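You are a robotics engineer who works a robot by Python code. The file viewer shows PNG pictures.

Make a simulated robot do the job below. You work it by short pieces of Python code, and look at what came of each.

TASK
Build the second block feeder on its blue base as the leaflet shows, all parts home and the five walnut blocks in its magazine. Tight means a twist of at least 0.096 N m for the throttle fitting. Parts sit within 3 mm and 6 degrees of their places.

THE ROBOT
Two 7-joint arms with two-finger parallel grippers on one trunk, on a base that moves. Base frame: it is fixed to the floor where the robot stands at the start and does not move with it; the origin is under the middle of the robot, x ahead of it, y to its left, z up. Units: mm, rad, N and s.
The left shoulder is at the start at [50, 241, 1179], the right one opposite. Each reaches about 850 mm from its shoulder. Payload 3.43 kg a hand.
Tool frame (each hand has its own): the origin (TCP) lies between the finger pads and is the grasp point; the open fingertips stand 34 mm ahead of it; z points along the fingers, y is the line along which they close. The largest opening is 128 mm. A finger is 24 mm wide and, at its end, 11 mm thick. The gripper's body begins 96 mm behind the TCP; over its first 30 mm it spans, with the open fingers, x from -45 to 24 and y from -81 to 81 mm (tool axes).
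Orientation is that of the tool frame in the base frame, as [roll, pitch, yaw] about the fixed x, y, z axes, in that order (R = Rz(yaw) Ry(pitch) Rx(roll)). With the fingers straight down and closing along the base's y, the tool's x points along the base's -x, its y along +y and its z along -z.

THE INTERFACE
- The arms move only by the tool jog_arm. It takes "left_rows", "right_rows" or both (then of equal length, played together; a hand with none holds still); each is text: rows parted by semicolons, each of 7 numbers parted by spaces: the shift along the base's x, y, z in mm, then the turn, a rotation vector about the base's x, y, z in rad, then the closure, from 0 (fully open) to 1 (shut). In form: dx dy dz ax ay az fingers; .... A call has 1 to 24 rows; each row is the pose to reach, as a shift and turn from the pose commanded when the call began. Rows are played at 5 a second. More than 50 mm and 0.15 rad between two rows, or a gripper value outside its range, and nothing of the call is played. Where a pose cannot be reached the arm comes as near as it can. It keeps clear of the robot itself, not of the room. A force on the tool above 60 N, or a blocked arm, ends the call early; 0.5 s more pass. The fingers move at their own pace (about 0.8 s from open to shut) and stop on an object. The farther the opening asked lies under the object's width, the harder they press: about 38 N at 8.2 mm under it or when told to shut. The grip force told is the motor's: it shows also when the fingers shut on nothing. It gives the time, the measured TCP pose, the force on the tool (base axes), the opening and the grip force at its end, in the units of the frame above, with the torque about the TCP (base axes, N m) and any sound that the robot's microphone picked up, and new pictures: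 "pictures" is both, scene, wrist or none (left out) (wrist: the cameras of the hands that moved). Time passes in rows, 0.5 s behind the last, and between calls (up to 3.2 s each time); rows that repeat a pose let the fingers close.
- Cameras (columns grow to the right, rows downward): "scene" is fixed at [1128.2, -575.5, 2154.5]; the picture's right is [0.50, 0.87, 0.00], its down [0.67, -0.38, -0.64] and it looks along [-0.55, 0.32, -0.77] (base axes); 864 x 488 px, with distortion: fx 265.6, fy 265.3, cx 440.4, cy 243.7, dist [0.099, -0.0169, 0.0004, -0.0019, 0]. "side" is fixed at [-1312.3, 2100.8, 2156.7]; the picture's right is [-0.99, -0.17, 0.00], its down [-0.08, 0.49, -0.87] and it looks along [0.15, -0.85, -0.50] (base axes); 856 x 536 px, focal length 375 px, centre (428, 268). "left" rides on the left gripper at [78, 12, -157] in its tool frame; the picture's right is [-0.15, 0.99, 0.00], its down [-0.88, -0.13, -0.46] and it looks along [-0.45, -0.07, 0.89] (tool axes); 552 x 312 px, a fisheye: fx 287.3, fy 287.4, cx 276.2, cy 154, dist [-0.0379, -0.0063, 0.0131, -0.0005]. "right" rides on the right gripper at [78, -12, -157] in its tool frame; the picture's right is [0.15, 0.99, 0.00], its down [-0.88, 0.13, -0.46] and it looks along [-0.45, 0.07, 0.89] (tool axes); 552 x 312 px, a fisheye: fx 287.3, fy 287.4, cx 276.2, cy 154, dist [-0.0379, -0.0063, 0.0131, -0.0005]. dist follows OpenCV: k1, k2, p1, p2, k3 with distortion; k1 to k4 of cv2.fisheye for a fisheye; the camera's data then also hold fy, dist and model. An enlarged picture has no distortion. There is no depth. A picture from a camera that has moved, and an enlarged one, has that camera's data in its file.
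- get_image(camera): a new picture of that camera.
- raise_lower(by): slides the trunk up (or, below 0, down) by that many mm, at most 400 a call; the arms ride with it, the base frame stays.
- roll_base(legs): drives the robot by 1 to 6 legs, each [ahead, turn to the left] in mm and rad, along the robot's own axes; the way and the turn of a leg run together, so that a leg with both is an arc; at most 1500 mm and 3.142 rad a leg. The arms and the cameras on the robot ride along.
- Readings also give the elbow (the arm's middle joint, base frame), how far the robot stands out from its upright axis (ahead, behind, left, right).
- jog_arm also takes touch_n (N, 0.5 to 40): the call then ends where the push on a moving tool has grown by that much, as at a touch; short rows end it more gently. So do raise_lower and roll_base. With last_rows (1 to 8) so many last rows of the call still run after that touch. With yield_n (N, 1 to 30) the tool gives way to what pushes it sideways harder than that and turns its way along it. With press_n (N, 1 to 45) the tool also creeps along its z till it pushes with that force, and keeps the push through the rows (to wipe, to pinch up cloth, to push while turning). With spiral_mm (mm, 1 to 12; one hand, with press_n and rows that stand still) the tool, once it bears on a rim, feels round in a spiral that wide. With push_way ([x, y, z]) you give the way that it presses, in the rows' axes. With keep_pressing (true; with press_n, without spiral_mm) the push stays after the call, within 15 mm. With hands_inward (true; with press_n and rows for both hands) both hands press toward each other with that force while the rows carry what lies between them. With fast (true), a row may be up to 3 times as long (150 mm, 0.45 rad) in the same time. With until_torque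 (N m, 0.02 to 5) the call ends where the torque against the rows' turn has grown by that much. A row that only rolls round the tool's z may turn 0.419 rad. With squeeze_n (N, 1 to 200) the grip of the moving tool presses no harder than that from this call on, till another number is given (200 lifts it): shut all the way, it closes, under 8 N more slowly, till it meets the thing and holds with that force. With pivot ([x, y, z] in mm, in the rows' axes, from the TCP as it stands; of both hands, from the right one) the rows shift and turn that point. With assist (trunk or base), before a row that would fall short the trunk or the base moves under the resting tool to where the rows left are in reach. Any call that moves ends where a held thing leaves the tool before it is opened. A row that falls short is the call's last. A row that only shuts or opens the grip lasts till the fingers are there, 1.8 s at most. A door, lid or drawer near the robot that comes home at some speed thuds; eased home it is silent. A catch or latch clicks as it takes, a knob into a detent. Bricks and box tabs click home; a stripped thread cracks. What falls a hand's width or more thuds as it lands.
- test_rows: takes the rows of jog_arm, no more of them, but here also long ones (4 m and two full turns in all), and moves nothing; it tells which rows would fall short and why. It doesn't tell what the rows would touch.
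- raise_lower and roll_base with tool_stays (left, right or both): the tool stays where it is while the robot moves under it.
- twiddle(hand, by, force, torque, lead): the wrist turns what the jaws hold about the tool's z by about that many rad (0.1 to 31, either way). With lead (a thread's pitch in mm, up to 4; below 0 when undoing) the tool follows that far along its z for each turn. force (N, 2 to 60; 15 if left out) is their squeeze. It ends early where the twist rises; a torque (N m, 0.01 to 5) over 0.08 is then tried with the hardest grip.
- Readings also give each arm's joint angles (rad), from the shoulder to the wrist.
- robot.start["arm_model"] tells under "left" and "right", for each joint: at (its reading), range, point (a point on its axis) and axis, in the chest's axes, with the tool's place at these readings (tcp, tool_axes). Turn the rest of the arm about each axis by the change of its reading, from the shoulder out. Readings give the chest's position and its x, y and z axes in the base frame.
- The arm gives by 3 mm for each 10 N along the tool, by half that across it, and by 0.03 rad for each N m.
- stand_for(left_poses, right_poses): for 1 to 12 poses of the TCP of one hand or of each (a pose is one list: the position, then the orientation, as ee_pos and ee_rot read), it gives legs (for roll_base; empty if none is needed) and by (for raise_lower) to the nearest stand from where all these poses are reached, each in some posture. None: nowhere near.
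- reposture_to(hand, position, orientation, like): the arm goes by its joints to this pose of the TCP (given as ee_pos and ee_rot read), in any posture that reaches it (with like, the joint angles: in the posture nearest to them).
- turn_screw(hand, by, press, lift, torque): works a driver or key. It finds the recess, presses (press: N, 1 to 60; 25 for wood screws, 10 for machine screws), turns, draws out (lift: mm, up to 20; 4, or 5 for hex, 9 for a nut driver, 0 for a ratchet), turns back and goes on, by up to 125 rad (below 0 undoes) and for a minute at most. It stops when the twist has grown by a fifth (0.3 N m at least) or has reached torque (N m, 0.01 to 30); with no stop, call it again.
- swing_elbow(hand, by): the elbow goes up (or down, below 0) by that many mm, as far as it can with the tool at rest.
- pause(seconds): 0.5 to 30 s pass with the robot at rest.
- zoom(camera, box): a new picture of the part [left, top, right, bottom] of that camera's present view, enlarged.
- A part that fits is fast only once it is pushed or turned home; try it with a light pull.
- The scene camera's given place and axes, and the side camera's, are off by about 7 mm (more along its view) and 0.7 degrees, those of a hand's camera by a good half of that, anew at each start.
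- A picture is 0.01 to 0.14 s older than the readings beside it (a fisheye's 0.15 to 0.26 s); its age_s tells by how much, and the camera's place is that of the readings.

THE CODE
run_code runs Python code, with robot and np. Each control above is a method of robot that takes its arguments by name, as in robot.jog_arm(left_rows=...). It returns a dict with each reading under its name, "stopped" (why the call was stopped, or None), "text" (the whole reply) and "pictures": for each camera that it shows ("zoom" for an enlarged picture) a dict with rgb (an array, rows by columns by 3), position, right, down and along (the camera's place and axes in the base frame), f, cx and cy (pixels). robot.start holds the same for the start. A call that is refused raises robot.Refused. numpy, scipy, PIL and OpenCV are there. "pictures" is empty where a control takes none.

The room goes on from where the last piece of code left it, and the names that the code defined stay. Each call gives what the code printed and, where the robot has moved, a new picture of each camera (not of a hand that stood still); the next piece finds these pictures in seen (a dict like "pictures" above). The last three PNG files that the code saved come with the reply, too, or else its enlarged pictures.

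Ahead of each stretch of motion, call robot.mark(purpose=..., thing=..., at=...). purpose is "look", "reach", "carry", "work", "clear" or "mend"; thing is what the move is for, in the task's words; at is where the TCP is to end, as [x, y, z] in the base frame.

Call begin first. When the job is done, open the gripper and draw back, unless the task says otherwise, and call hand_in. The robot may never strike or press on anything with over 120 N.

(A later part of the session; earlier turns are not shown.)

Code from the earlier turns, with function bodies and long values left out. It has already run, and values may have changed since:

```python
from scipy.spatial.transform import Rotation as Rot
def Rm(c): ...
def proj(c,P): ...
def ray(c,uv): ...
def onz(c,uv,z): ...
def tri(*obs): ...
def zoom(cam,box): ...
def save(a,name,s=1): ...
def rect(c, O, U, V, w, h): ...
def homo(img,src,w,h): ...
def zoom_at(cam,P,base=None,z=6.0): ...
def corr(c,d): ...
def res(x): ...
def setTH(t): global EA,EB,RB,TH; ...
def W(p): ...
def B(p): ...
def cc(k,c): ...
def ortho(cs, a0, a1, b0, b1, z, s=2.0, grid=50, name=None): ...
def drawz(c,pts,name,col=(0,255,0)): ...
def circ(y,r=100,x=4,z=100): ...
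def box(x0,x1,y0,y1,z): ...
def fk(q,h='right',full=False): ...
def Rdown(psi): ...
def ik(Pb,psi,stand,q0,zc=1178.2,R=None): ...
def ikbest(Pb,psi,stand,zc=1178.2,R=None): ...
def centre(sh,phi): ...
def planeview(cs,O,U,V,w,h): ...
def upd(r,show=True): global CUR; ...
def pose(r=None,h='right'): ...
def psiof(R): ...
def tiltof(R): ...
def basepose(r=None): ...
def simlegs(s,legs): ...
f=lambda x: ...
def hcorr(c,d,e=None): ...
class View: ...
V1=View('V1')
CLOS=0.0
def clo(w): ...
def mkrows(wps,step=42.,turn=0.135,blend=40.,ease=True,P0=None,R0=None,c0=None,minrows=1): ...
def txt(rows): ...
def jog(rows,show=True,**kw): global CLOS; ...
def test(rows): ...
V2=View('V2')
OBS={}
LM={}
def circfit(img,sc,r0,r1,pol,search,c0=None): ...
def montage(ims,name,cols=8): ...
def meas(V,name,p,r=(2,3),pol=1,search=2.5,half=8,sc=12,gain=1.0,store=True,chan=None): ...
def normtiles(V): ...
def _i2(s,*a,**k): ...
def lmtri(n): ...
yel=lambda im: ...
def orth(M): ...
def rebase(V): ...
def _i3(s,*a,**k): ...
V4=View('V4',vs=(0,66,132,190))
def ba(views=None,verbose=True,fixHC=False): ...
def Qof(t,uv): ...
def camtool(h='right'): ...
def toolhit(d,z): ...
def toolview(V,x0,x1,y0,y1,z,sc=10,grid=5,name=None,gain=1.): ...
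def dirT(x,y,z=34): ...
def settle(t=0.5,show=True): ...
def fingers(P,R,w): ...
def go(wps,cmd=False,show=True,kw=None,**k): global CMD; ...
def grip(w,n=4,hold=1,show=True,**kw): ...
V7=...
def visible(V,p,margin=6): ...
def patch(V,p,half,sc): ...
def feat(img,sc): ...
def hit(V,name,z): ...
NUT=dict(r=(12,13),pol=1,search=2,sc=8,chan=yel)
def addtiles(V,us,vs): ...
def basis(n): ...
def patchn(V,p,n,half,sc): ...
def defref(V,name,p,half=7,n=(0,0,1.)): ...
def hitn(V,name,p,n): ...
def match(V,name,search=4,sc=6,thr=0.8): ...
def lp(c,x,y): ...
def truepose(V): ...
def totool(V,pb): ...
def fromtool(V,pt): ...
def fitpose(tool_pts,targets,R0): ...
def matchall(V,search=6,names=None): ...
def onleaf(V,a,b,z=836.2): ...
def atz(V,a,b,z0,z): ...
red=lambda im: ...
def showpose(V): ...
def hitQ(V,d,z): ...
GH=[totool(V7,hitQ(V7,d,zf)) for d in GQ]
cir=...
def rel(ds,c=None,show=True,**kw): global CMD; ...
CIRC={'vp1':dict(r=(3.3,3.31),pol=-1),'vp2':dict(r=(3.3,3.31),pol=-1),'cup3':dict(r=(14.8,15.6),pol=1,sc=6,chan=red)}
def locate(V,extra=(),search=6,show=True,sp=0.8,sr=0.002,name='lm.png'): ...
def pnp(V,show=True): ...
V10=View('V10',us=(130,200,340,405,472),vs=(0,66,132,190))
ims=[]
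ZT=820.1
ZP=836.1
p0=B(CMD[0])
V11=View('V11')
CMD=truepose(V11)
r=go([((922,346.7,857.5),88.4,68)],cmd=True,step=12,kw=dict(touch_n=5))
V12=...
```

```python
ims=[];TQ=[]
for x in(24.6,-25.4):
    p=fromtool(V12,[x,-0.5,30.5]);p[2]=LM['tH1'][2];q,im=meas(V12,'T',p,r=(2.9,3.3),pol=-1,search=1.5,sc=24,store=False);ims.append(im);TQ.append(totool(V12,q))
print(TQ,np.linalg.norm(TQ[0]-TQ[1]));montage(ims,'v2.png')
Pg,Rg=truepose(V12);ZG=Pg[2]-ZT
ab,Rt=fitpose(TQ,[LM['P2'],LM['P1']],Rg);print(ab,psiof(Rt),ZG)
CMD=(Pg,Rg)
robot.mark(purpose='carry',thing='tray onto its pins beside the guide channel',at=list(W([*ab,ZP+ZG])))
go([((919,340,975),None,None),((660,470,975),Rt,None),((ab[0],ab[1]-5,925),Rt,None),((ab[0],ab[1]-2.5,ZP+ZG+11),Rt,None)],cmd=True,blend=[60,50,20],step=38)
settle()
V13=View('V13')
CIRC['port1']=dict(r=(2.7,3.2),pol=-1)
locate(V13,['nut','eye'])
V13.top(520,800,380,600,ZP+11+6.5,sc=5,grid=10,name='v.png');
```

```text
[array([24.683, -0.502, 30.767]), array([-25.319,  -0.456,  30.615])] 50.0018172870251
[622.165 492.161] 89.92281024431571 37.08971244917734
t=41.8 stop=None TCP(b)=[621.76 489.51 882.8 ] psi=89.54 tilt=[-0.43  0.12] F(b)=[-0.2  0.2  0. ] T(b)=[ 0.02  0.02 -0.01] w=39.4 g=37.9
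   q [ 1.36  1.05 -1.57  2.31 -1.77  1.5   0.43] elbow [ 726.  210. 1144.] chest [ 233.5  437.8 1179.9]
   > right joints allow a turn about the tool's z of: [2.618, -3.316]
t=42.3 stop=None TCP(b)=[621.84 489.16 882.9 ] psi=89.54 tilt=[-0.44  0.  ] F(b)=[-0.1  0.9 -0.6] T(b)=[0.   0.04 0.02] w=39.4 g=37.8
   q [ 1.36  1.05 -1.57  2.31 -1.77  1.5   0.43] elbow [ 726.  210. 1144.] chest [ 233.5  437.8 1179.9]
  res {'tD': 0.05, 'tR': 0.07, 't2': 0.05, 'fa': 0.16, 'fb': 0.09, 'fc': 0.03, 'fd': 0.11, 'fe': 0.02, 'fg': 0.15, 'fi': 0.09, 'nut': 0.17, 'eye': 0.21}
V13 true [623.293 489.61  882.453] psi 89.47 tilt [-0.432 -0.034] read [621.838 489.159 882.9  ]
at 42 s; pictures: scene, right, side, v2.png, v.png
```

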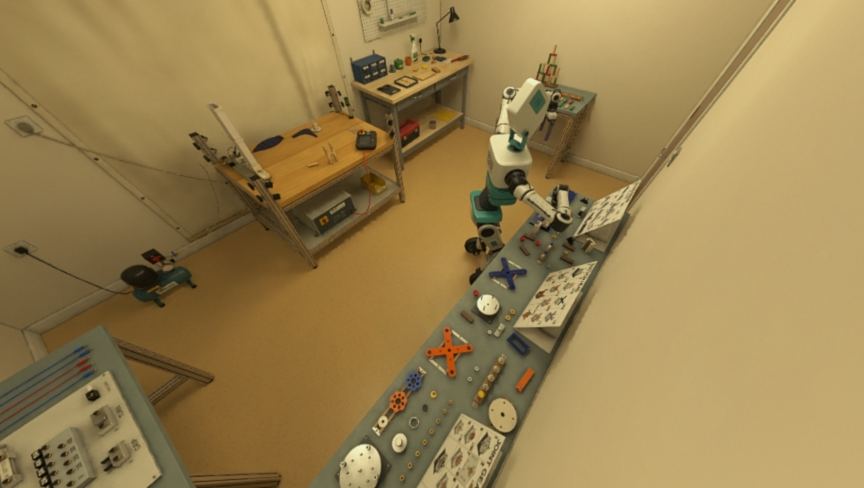

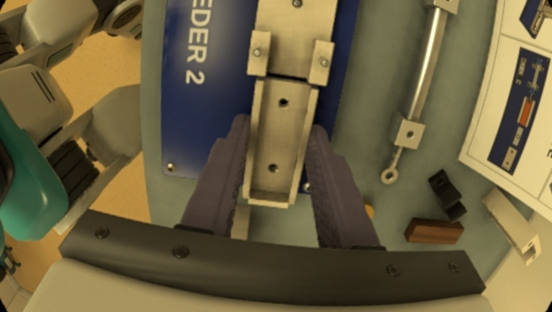

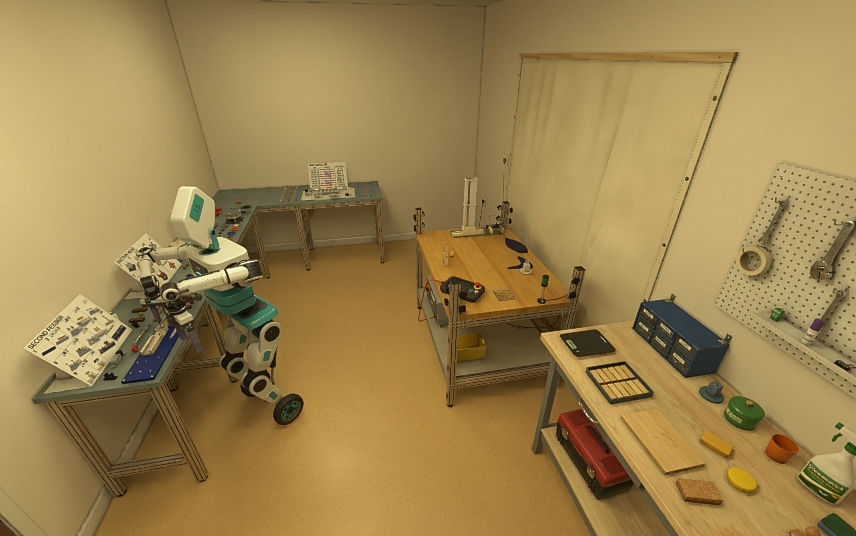

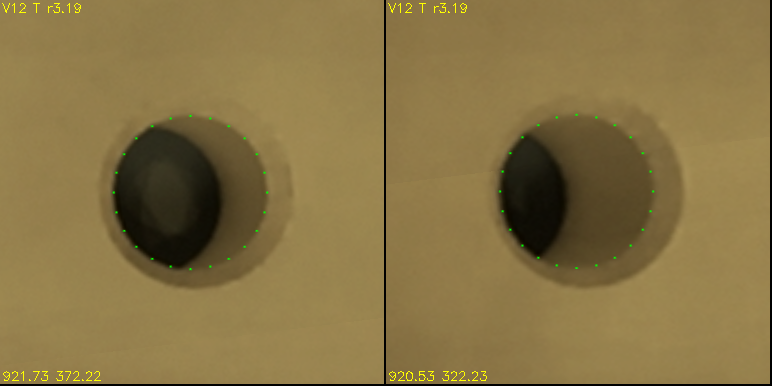

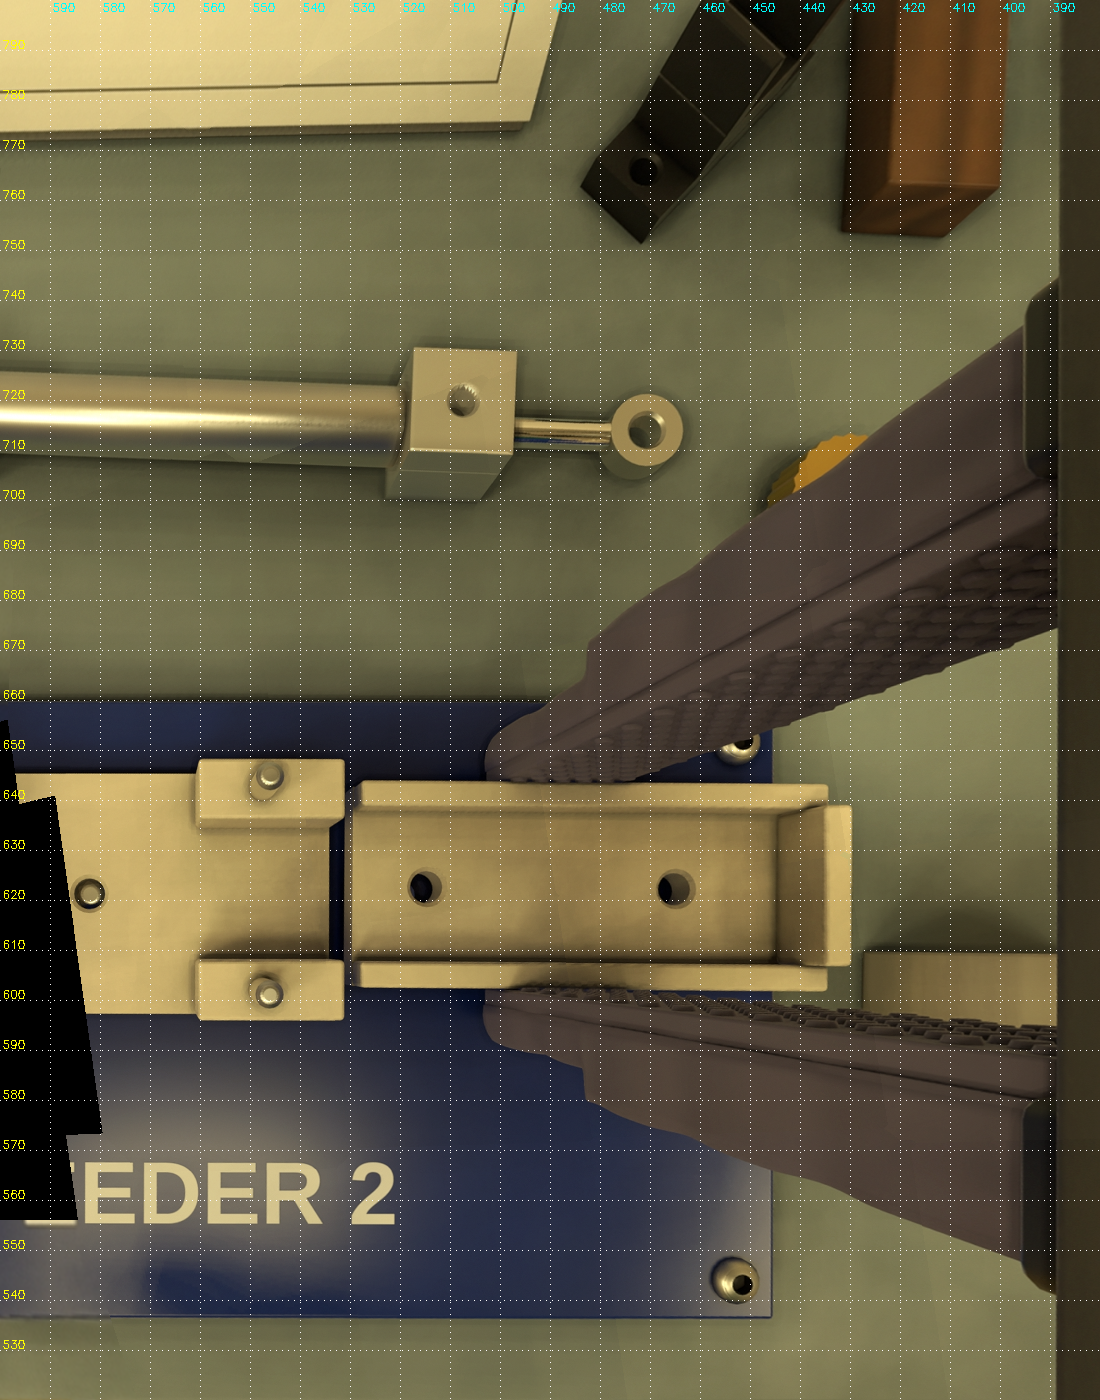

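```python
OBS.pop(('V13','nut'),None);pnp(V13)
def seatrows(V,ab,Rt,zseat,force,bias=(0,0),first=0.5,dz=2.5,over=None):
    P,R=truepose(V);p=B(P);d=np.array(ab)+bias-p[:2];rv=Rot.from_matrix(Rt@R.T).as_rotvec()
    zend=zseat-(force*0.42+4 if over is None else over);n=int(np.ceil((p[2]-first-zend)/dz))
    print('correct',np.round(d,2),'turn',np.round(np.degrees(B(rv)),2),'to go',round(p[2]-zseat,1))
    return [[*W([d[0],d[1],-first-(p[2]-first-zend)*k/n]),*rv,CLOS] for k in range(n+1)]
ab,Rt=fitpose(TQ,[LM['P2'],LM['P1']],Rg)
robot.mark(purpose='work',thing='press the tray home on its pins',at=list(W([*ab,ZP+ZG])))
r=jog(seatrows(V13,ab,Rt,ZP+ZG,20,bias=(0,-0.3)),touch_n=20)
V14=View('V14',us=(130,200,270,340,405,472),vs=(0,66,132))
locate(V14,['eye'],name=None);print('seat wanted',ZP+ZG)
def checkholes(V,pts,names,r=3.15,name='v.png',gain=1.6):
    ims=[]
    for g,n in zip(pts,names):
        p=fromtool(V,g);print(n,'hole',p,'pin',LM[n],'off',(p-LM[n])[:2])
        ims.append(V.top(p[0]-7,p[0]+7,p[1]-7,p[1]+7,p[2],24,grid=0,gain=gain,lines=[cir(p,r,p[2])]))
    montage(ims,name)
checkholes(V14,TQ,['P2','P1'])
```

```text
res {'tD': 0.06, 'tR': 0.09, 't2': 0.03, 'fa': 0.14, 'fb': 0.07, 'fc': 0.03, 'fd': 0.11, 'fe': 0.01, 'fg': 0.15, 'fi': 0.09, 'eye': 0.19}
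V13 true [623.362 489.615 882.506] psi 89.48 tilt [-0.459 -0.034] read [621.838 489.159 882.9  ]
correct [-1.2   2.25] turn [ 0.21 -0.27  0.45] to go 9.3
t=44.7 stop=stopped in row 10 (right hand): the force on the tool changed by as much as was asked; the commanded pose now lies on the row's line, as far along as the tool got TCP(b)=[621.3 491.4 874.1] psi=90.05 tilt=[-0.02  0.29] F(b)=[-0.  -0.9  0.9] T(b)=[ 0.02  0.   -0.01] w=39.4 g=38.3
   q [ 1.33  1.04 -1.58  2.3  -1.81  1.49  0.43] elbow [ 727.  214. 1137.] chest [ 233.4  437.7 1179.7]
   > right joints allow a turn about the tool's z of: [2.618, -3.491]
   > heard: snap
   > stopped in row 10 (right hand): the force on the tool changed by as much as was asked; the commanded pose now lies on the row's line, as far along as the tool got
  res {'tD': 0.03, 'tR': 0.03, 't2': 0.08, 'fa': 0.14, 'fb': 0.06, 'fc': 0.02, 'fd': 0.11, 'fe': 0.02, 'fg': 0.16, 'fi': 0.09, 'eye': 0.19}
V14 true [622.158 491.836 873.308] psi 89.88 tilt [-0.056  0.23 ] read [621.295 491.396 874.1  ]
seat wanted 873.1897124491774
P2 hole [621.676 516.643 842.641] pin [621.597 516.919 841.627] off [ 0.078 -0.277]
P1 hole [621.62  466.641 842.592] pin [621.576 466.954 841.623] off [ 0.044 -0.313]
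at 45 s; pictures: scene, right, side, v.png
```

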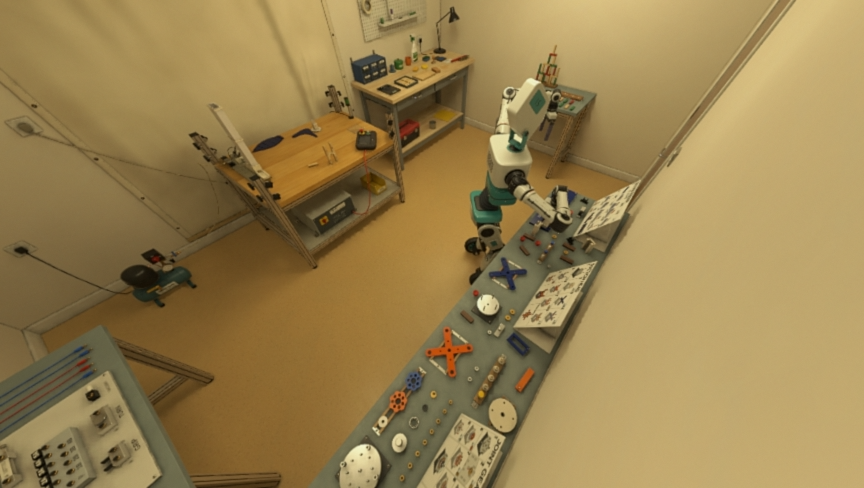

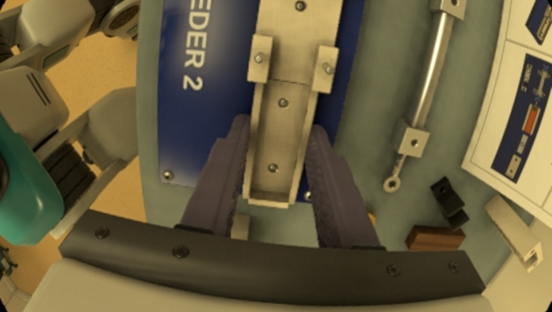

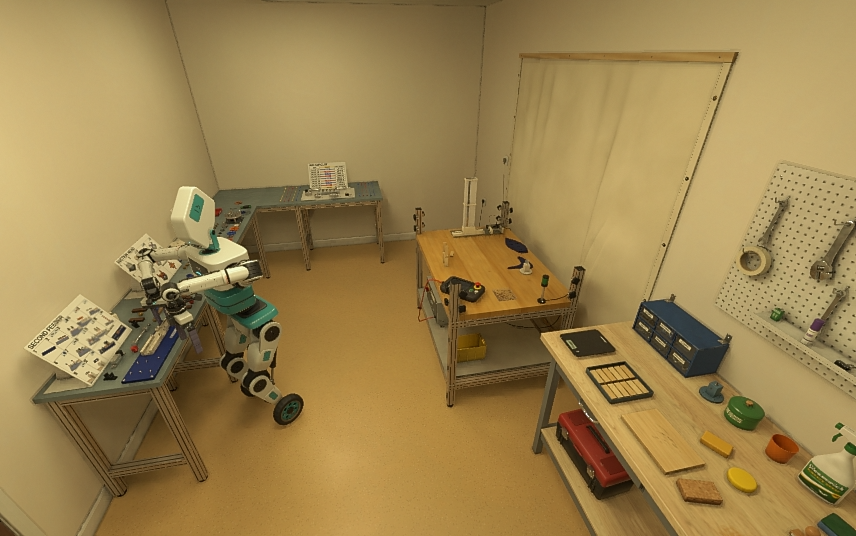

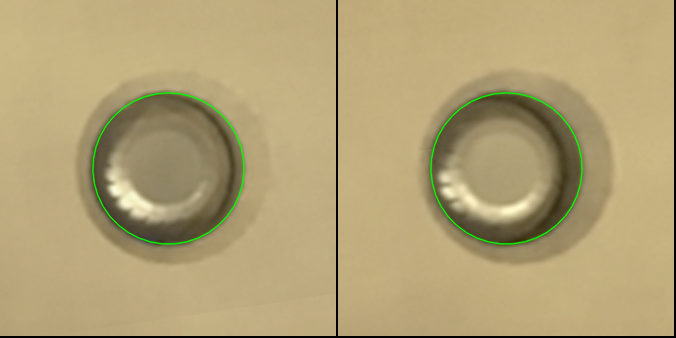

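```python
ba(verbose=True)
montage([V.top(760,850,400,490,827,sc=6,grid=10,gain=2.2) for V in(V2,V4,V7,V11,V13,V1)],'v.png',3)
V1.top(690,780,825,915,827,sc=8,grid=10,gain=2.2,name='v2.png');
```

```text
HC [-0.809 -2.829  1.54 ] [ 0.188 -0.143 -0.3  ] sd [0.298 0.268 0.359] [0.07  0.075 0.063] rms 0.058
  V4 [ 0.037 -0.356 -0.518] [-0.122  0.037 -0.06 ]
  V6 [-0.28   0.853  1.235] [ 0.037  0.047 -0.067]
  V7 [-0.555  0.24  -0.2  ] [ 0.035 -0.019  0.074]
  V8 [0.493 0.488 0.674] [ 0.004 -0.037  0.018]
  V9 [ 0.14  -0.904 -0.238] [-0.027  0.035  0.021]
  V10 [ 0.128 -0.906 -0.241] [-0.028  0.028  0.019]
  V11 [-0.203 -0.253  0.15 ] [-0.01  -0.004  0.023]
  V12 [ 0.562  0.075 -0.327] [ 0.002 -0.016 -0.001]
  V13 [ 0.923  0.681 -0.147] [ 0.005 -0.009 -0.025]
  V14 [ 0.265  0.667 -0.555] [-0.015  0.001 -0.133]
  worst [('V2', 'gH1', 0.32), ('V4', 'gH1', 0.16), ('V1', 'spc', 0.15), ('V1', 'fa', 0.15), ('V2', 'eye', 0.15)]
at 45 s; pictures: v.png, v2.png
```

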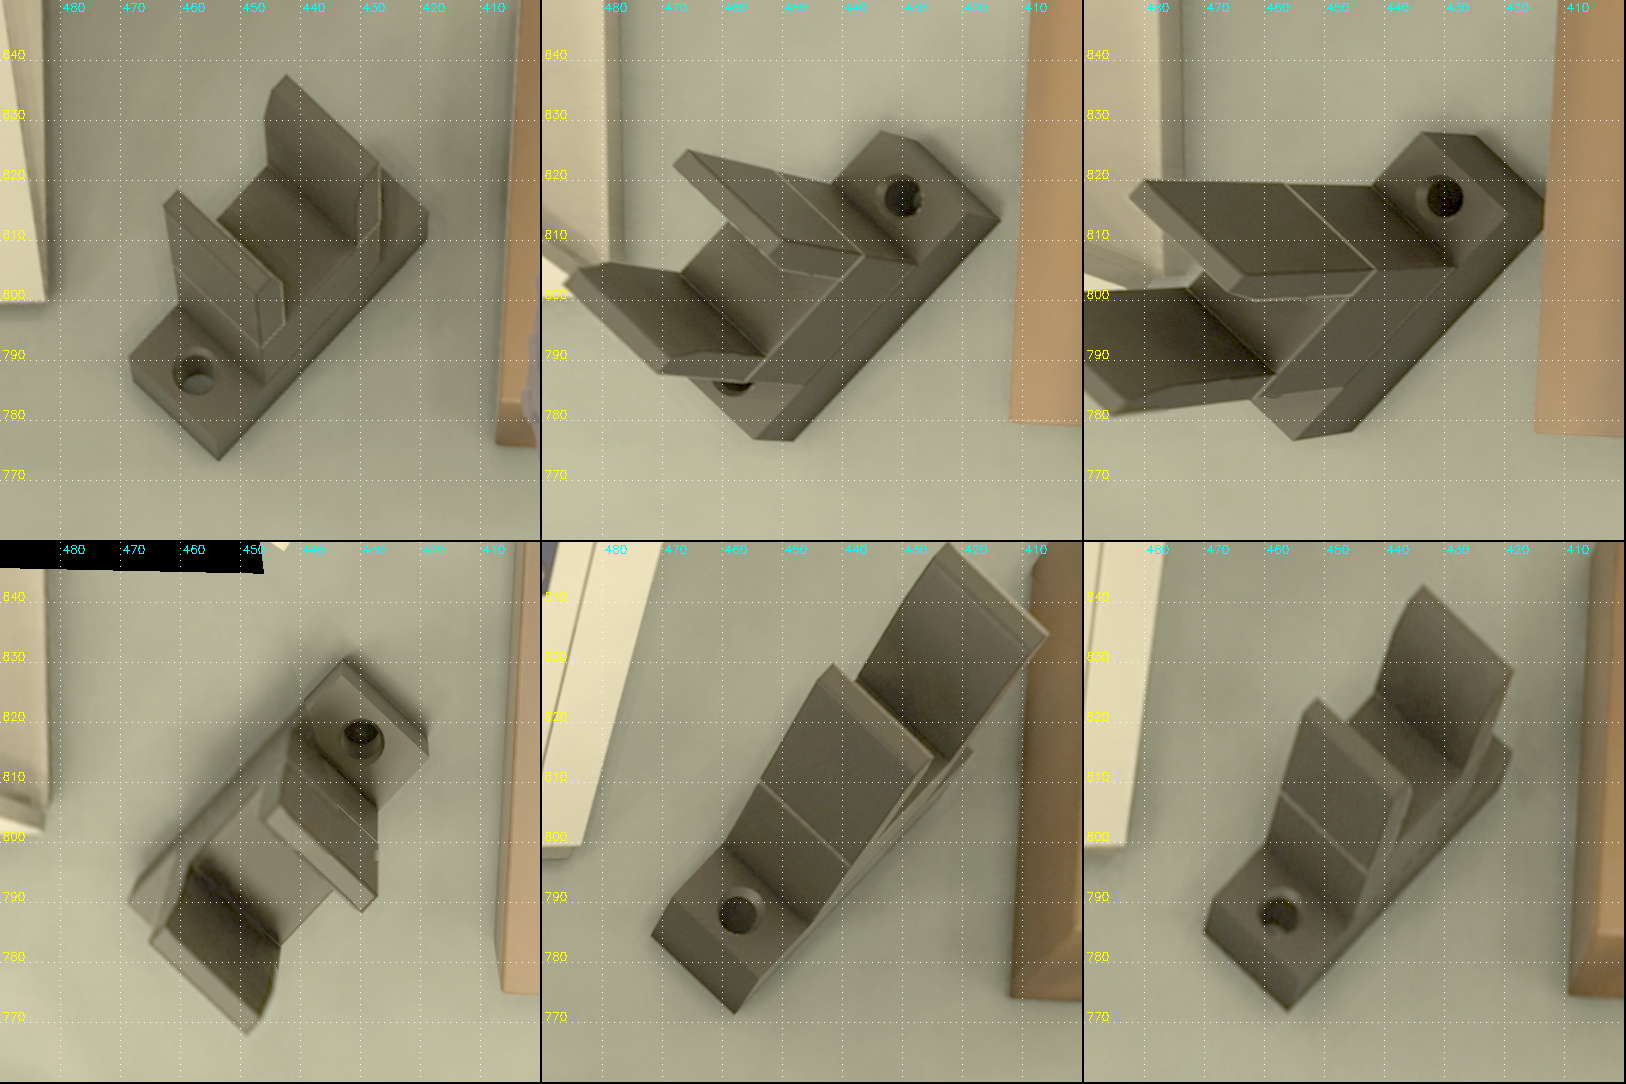

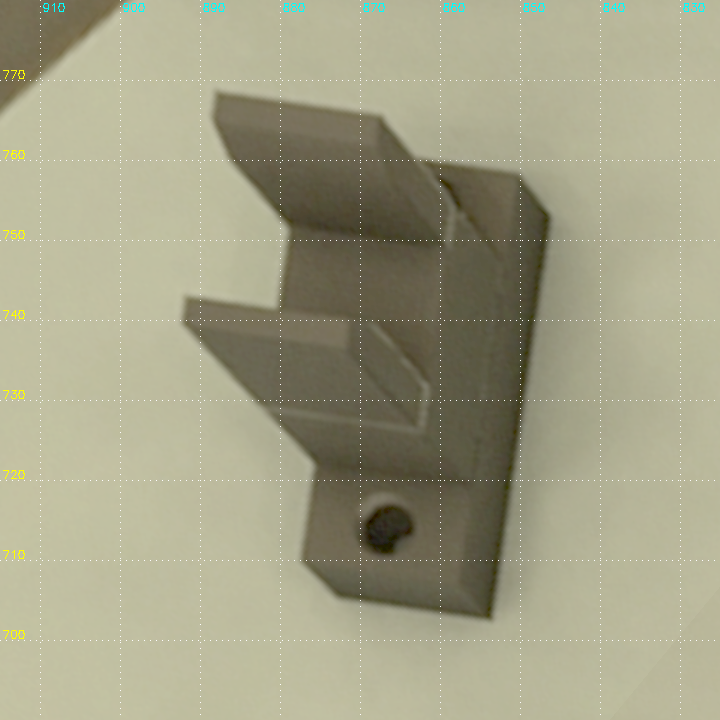

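```python
def Rlean(psi,lean): return Rdown(psi)@Rot.from_euler('y',-lean,degrees=True).as_matrix()
def clearance(pb,R):
    """least distance of the gripper's box and camera from the feeder leaflet's face (where it lies behind its edge) and the wall"""
    g=np.array([[x,y,z] for x in np.linspace(-45,24,8) for y in np.linspace(-81,81,15) for z in(-96,-126)]+[[x,y,z] for x in(55,110) for y in(-40,15) for z in(-140,-200)])
    q=B(W(pb)+g@R.T);face=(818.2+0.577*(q[:,2]-854.5)-0.024*(q[:,1]-502)-q[:,0])*0.866
    return round(float(np.maximum(np.maximum(face,482-q[:,1]),q[:,2]-1088).min()),1),round(float(1012-q[:,0].max()),1)
ims=[]
for V in(V2,V13,V1): ims.append(meas(V,'k2a',(787.6,457.6,827.5),r=(2.9,3.3),pol=-1,search=1.5,gain=2)[1])
for V in(V4,V7,V11): ims.append(meas(V,'k2b',(817.1,429.8,827.5),r=(2.9,3.3),pol=-1,search=1.5,gain=2)[1])
montage(ims,'v2.png');k1,k2=lmtri('k2a'),lmtri('k2b');print(k1,k2,np.linalg.norm(k1-k2))
kc=(k1+k2)/2;kpsi=np.degrees(np.arctan2(*(k1-k2)[1::-1]));Rk=Rlean(kpsi,10);pk=np.r_[kc[:2],838]-B(Rk[:,2])*21.5
print(kpsi,pk,clearance(pk,Rk),clearance(np.r_[kc[:2],859],Rdown(kpsi)))
CMD=truepose(V14);p0=B(CMD[0])
robot.mark(purpose='clear',thing='tray',at=list(W([p0[0],p0[1],915])))
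grip(50,n=1,hold=0,show=False)
robot.mark(purpose='reach',thing='first black cylinder clip',at=list(W(pk)))
go([((p0[0],p0[1],925),None,50),((pk[0]-25,pk[1],935),Rk,34),(pk+[0,0,45],Rk,32)],cmd=True,blend=[30,20])
settle()
V15=View('V15')
locate(V15,['nut2','nut','eye'])
V15.top(740,870,380,510,827.5,sc=7,grid=10,gain=1.8,name='v.png');
```

```text
[787.252 457.658 827.551] [817.076 429.572 827.249] 40.96754799709549
136.71934248028035 [799.446 446.175 859.173] (4.5, 136.9) (0.4, 121.5)
t=48.2 stop=None TCP(b)=[796.56 447.64 903.3 ] psi=136.86 tilt=[ 7.3  -6.64] F(b)=[-0.8 -0.6  0.1] T(b)=[-0.    0.02 -0.04] w=32.7 g=0.1
   q [ 1.42  1.15 -1.54  1.9  -1.8   1.59 -0.91] elbow [ 722.  181. 1165.] chest [ 233.8  438.4 1184. ]
   > right joints allow a turn about the tool's z of: [3.84, -2.094]
t=48.7 stop=None TCP(b)=[796.4  447.48 903.4 ] psi=136.75 tilt=[ 7.32 -6.61] F(b)=[-0.6 -1.1 -0.1] T(b)=[ 0.    0.   -0.01] w=32.7 g=0.0
   q [ 1.42  1.16 -1.54  1.91 -1.8   1.59 -0.9 ] elbow [ 722.  181. 1165.] chest [ 233.8  438.4 1184. ]
  res {'fa': 0.05, 'fb': 0.07, 'fc': 0.06, 'fd': 0.06, 'fe': 0.05, 'fg': 0.02, 'fi': 0.06, 'nut2': 0.36, 'nut': 0.17, 'eye': 0.06}
V15 true [797.162 447.039 903.032] psi 136.80 tilt [ 7.348 -6.65 ] read [796.399 447.484 903.4  ]
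at 49 s; pictures: scene, right, side, v2.png, v.png
```

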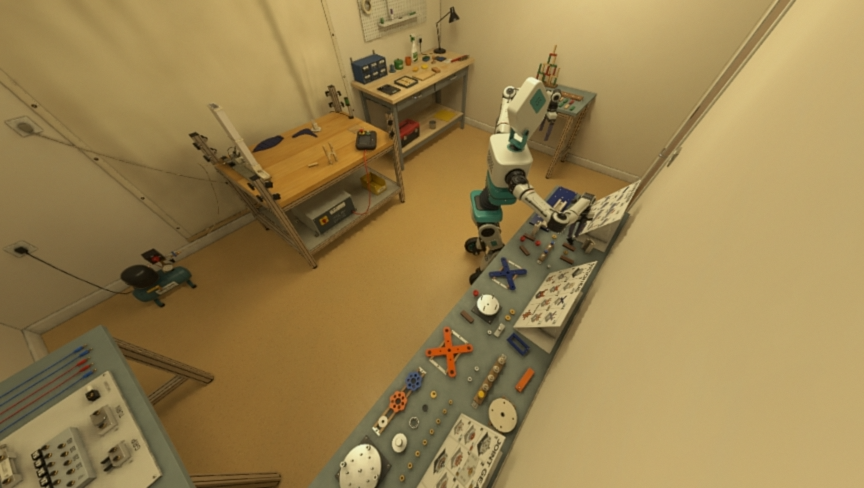

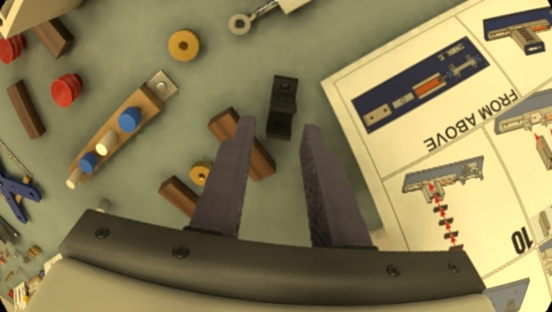

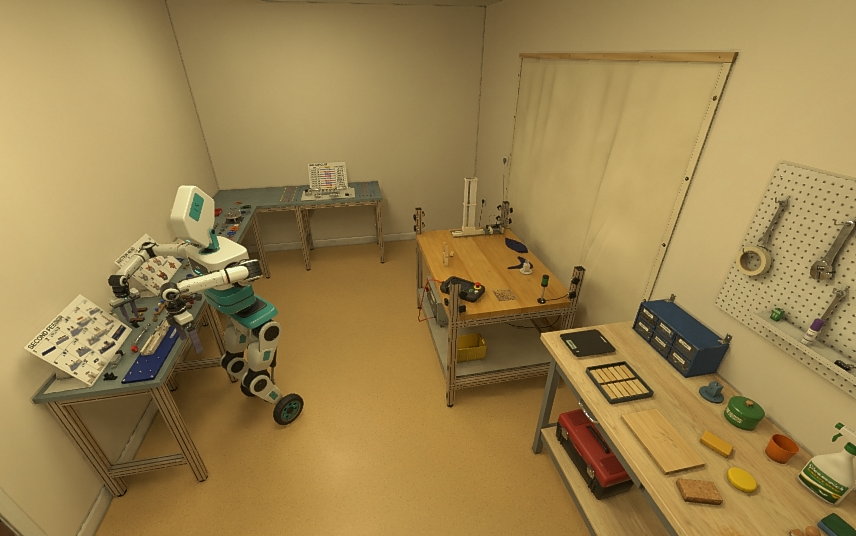

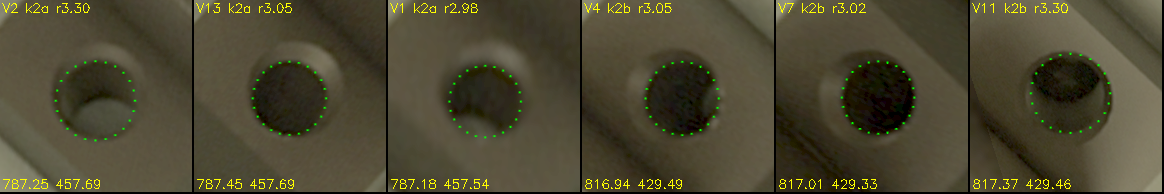

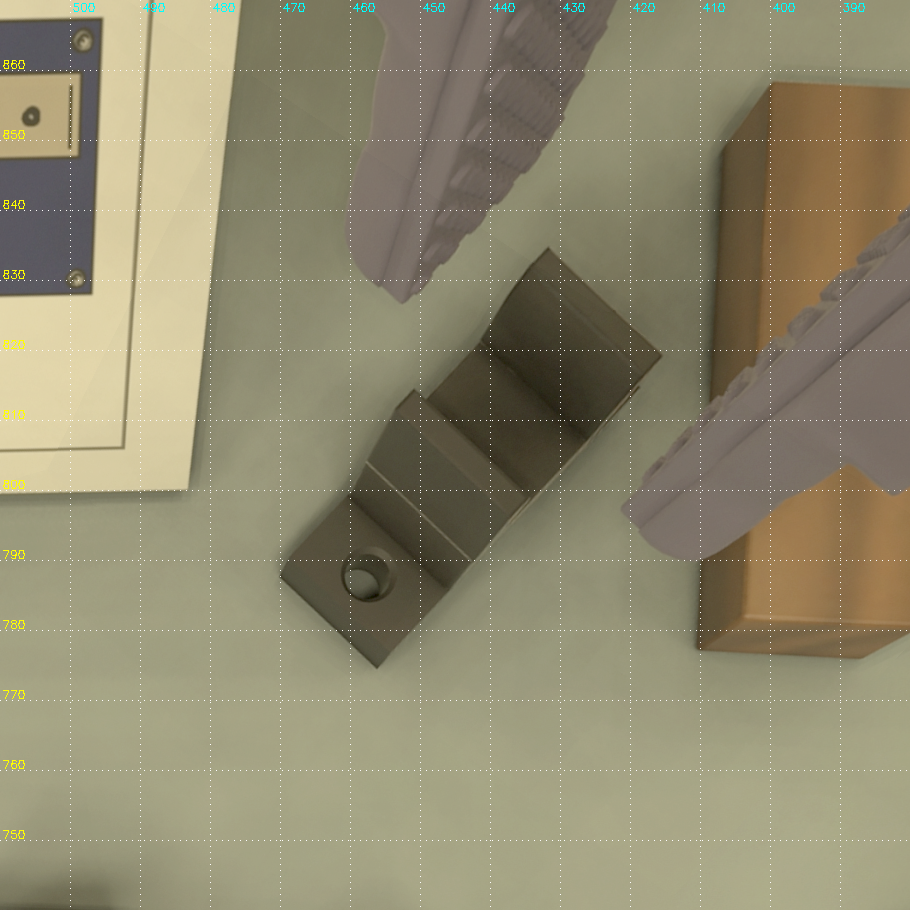

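```python
OBS.pop(('V15','nut2'),None);pnp(V15)
CMD=truepose(V15);pk2=pk+B(Rdown(kpsi)[:,0])*1.5+[0,0,0.5]
r=go([(pk2,Rk,32)],cmd=True,step=12,kw=dict(touch_n=4))
if not r['stopped']:
    grip(8,n=2,hold=2)
    V16=View('V16')
    locate(V16,['nut','eye'])
    V16.top(760,850,400,490,826.8,sc=10,grid=10,gain=1.8,name='v.png');
```

```text
res {'fa': 0.1, 'fb': 0.05, 'fc': 0.04, 'fd': 0.04, 'fe': 0.02, 'fg': 0.04, 'fi': 0.03, 'nut': 0.04, 'eye': 0.05}
V15 true [797.069 447.026 903.064] psi 136.77 tilt [ 7.325 -6.654] read [796.399 447.484 903.4  ]
t=50.9 stop=None TCP(b)=[798.99 444.15 860.7 ] psi=136.75 tilt=[ 7.32 -6.61] F(b)=[0.1 0.1 1.2] T(b)=[-0.03 -0.01  0.01] w=32.7 g=0.0
   q [ 1.34  1.14 -1.58  1.87 -1.87  1.5  -0.9 ] elbow [ 719.  184. 1150.] chest [ 233.8  438.4 1184. ]
   > right joints allow a turn about the tool's z of: [3.84, -2.094]
t=52.3 stop=None TCP(b)=[798.79 445.62 859.6 ] psi=136.75 tilt=[ 7.37 -6.65] F(b)=[0.8 0.2 0.5] T(b)=[ 0.    0.   -0.02] w=19.4 g=36.6
   q [ 1.34  1.14 -1.58  1.87 -1.87  1.5  -0.9 ] elbow [ 723.  182. 1148.] chest [ 233.8  438.4 1184. ]
   > right joints allow a turn about the tool's z of: [3.84, -2.094]
  res {'fa': 0.1, 'fb': 0.05, 'fc': 0.03, 'fd': 0.04, 'fe': 0.03, 'fg': 0.03, 'fi': 0.05, 'nut': 0.07, 'eye': 0.03}
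V16 true [798.777 446.373 860.07 ] psi 136.71 tilt [ 7.346 -6.687] read [798.792 445.615 859.6  ]
at 52 s; pictures: scene, right, side, v.png
```

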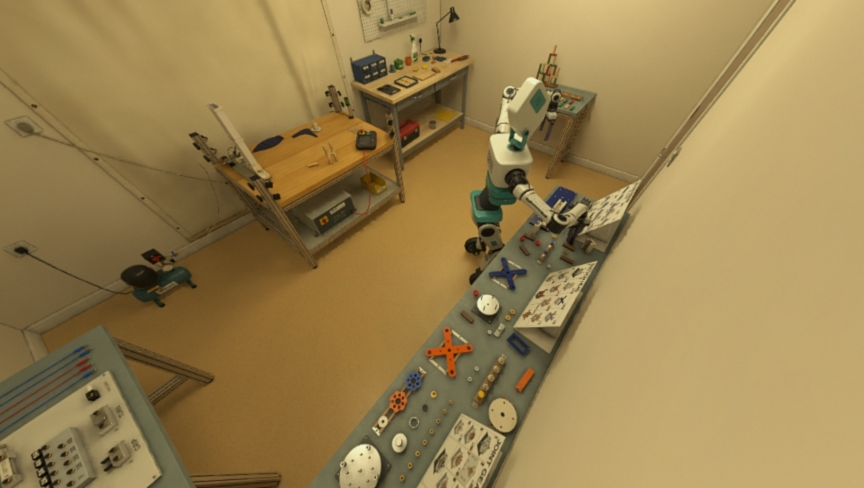

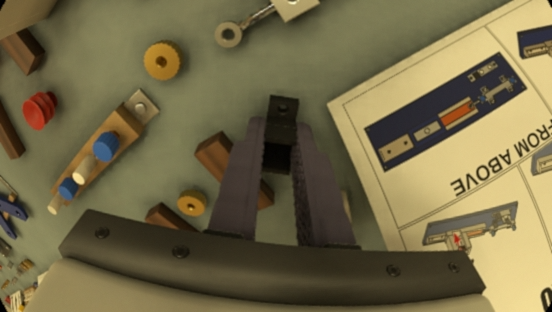

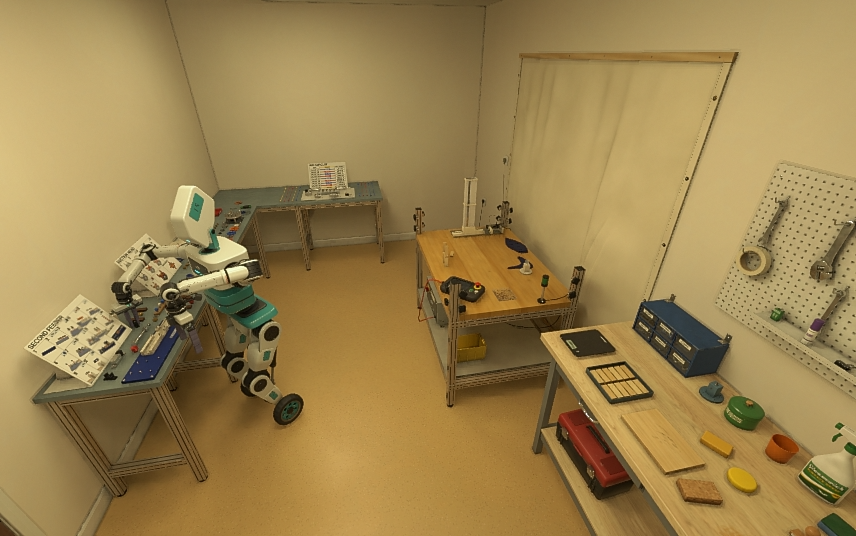

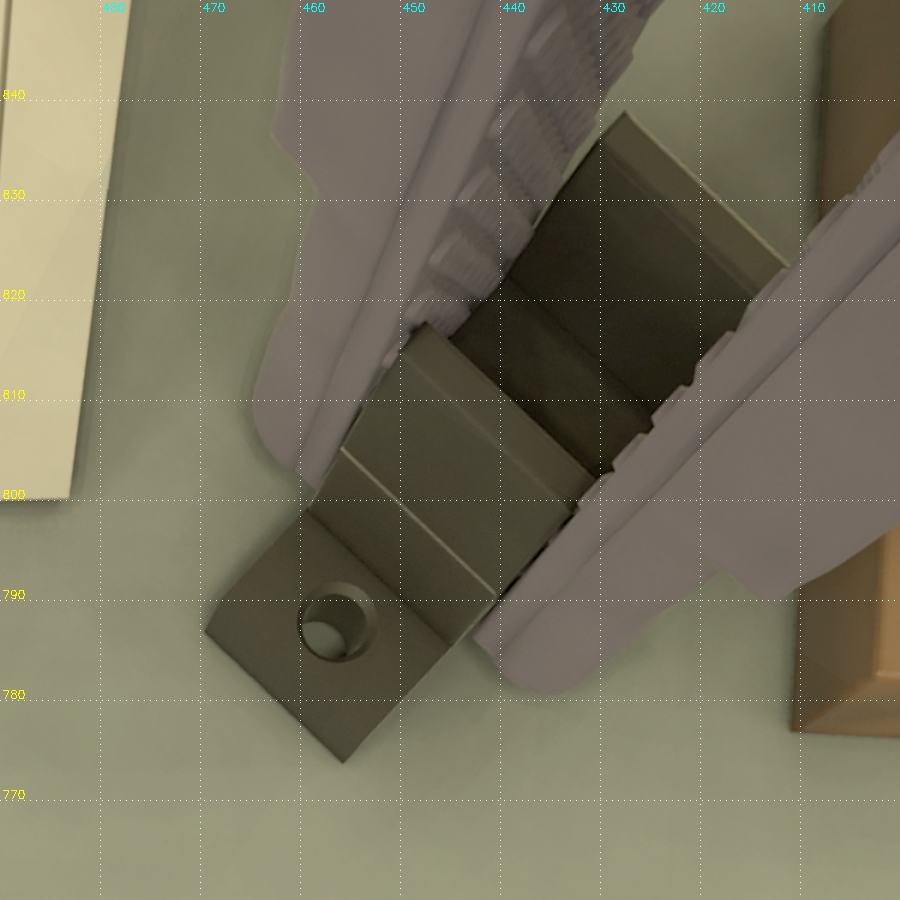

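```python
def clipholes(V,guess):
    q,im=meas(V,'K',guess,r=(3.0,3.3),pol=-1,search=1.2,sc=24,gain=2,store=False)
    P,R=truepose(V);x=B(R[:,0]);x[2]=0;x/=np.linalg.norm(x)
    return [totool(V,q),totool(V,q-40*x)],im,q
KQ,im,q=clipholes(V16,(787.3,456.7,826.6));save(im,'v2.png');print(q,KQ)
Pg,Rg=truepose(V16);ZG=Pg[2]-ZT
ab,Rt=fitpose(KQ,[LM['C2b'],LM['C2a']],Rg);print(ab,psiof(Rt),ZG)
CMD=(Pg,Rg);p0=B(Pg)
robot.mark(purpose='carry',thing='first black clip onto its pins',at=list(W([*ab,ZP+ZG])))
go([((p0[0]-3,p0[1]+2,900),None,None),((p0[0]-45,p0[1]+30,940),None,None)],cmd=True,blend=20)
r=upd(robot.roll_base(legs=[[0,0.35]]));print(basepose())
rows=mkrows([((ab[0]+10,ab[1]-15,935),Rt,None),((*ab,ZP+ZG+11),Rt,None)],blend=25);test(rows)
```

```text
[787.487 456.953 826.6  ] [array([21.041, -0.129, 30.28 ]), array([-18.353,  -0.149,  37.215])]
[616.768 791.548] 179.98136144306721 39.96982907021811
t=53.6 stop=None TCP(b)=[754.78 475.66 939.7 ] psi=136.75 tilt=[ 7.37 -6.65] F(b)=[-0.9  0.5 -0.2] T(b)=[0.01 0.02 0.  ] w=19.4 g=36.6
   q [ 1.54  1.08 -1.55  2.   -1.7   1.7  -0.74] elbow [ 729.  202. 1172.] chest [ 233.8  437.3 1176.9]
   > right joints allow a turn about the tool's z of: [3.665, -2.269]
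t=55.4 stop=None TCP(b)=[708.83 656.6  939.8 ] psi=157.78 tilt=[ 9.46 -3.83] F(b)=[-1.1  0.7  0.4] T(b)=[ 0.01 -0.    0.  ] w=19.4 g=36.5
   q [ 1.54  1.07 -1.55  2.   -1.71  1.7  -0.75] elbow [ 780.  393. 1168.] chest [ 233.6  437.7 1176.9]
(np.float64(235.7507120119978), np.float64(439.1517753417788), np.float64(62.03414047881423))
6 every row is in reach
at 55 s; pictures: scene, right, left, side, v2.png
```

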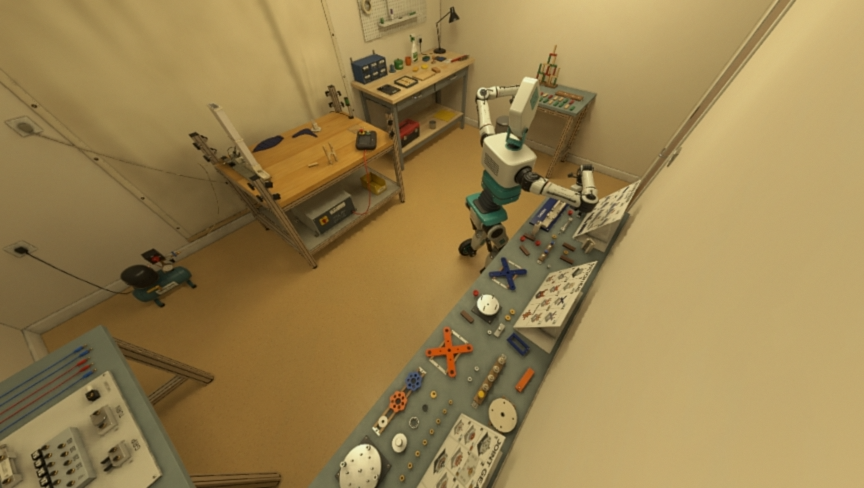

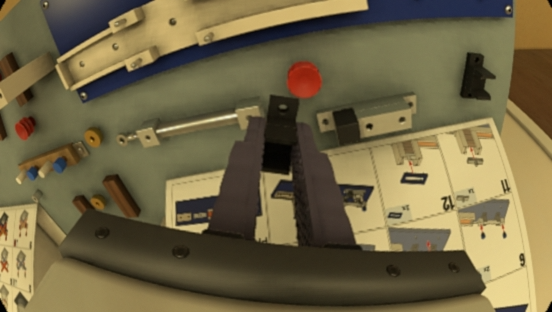

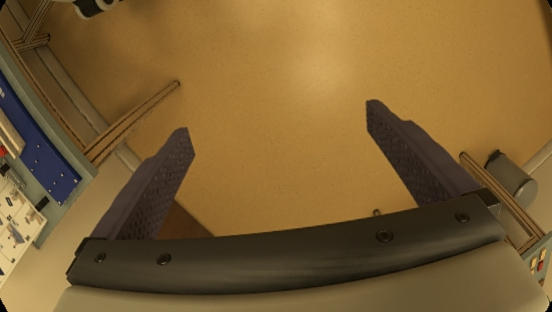

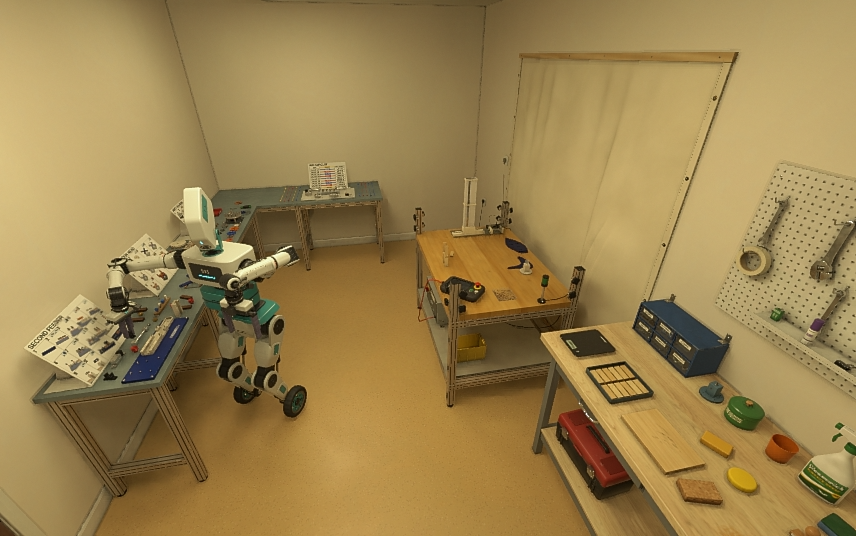

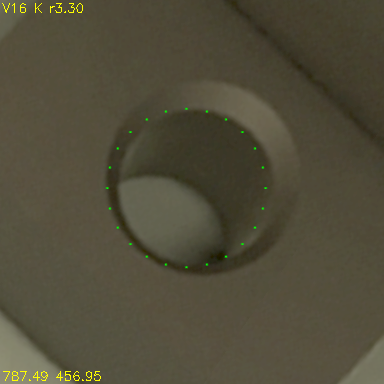

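```python
V17=View('V17');locate(V17,['nut','eye','cup3','vp1','vp2'],sp=2,sr=0.005,name='lm.png')
x=B(Rg[:,0]);x[2]=0;x/=np.linalg.norm(x);q=np.array([787.6,456.5,826.8]);KQ=[totool(V16,q),totool(V16,q-40*x)]
ab,Rt=fitpose(KQ,[LM['C2b'],LM['C2a']],Rg);CMD=truepose(V17)
go([((ab[0]+10,ab[1]-15,935),Rt,None),((*ab,ZP+ZG+11),Rt,None)],cmd=True,blend=25,step=36)
settle()
V18=View('V18')
for n in('P1','P2','P3','P4','C1a','C1b','C2a','C2b','Va','Vb'): CIRC[n]=dict(r=(2.8,3.3),pol=1)
locate(V18,['C1a','C1b','Va','Vb'],name='lm2.png')
V18.top(520,720,690,920,842,sc=5,grid=10,gain=1.4,name='v.png');
```

```text
res {'sc': 0.05, 'fa': 0.07, 'fd': 0.03, 'fe': 0.05, 'fh': 0.06, 'fi': 0.06, 'nut': 0.01, 'eye': 0.06, 'cup3': 0.07, 'vp1': 0.03, 'vp2': 0.06}
V17 true [709.031 656.1   939.323] psi 157.72 tilt [ 9.626 -3.761] read [708.829 656.596 939.8  ]
t=57.1 stop=None TCP(b)=[617.16 792.83 887.7 ] psi=179.90 tilt=[10.03  0.19] F(b)=[ 0.2  0.2 -0.1] T(b)=[-0.01 -0.03 -0.01] w=19.4 g=36.2
   q [ 1.45  0.58 -1.59  1.67 -1.82  1.59 -0.96] elbow [ 730.  535. 1144.] chest [ 233.8  437.6 1176.9]
   > right joints allow a turn about the tool's z of: [4.189, -1.92]
t=57.6 stop=None TCP(b)=[617.21 792.38 888.  ] psi=179.90 tilt=[9.92 0.19] F(b)=[-0.2  0.2 -0.6] T(b)=[-0.02  0.02 -0.01] w=19.4 g=36.5
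   q [ 1.45  0.58 -1.59  1.67 -1.82  1.59 -0.96] elbow [ 730.  535. 1144.] chest [ 233.8  437.6 1176.9]
  res {'tF': 0.06, 'tE': 0.06, 'tD': 0.03, 'tR': 0.03, 't2': 0.04, 'fa': 0.09, 'C1a': 0.12, 'C1b': 0.02, 'Va': 0.12, 'Vb': 0.04}
V18 true [616.479 792.685 887.95 ] psi 179.95 tilt [9.927 0.328] read [617.208 792.384 888.   ]
at 58 s; pictures: scene, right, side, lm2.png, v.png
```

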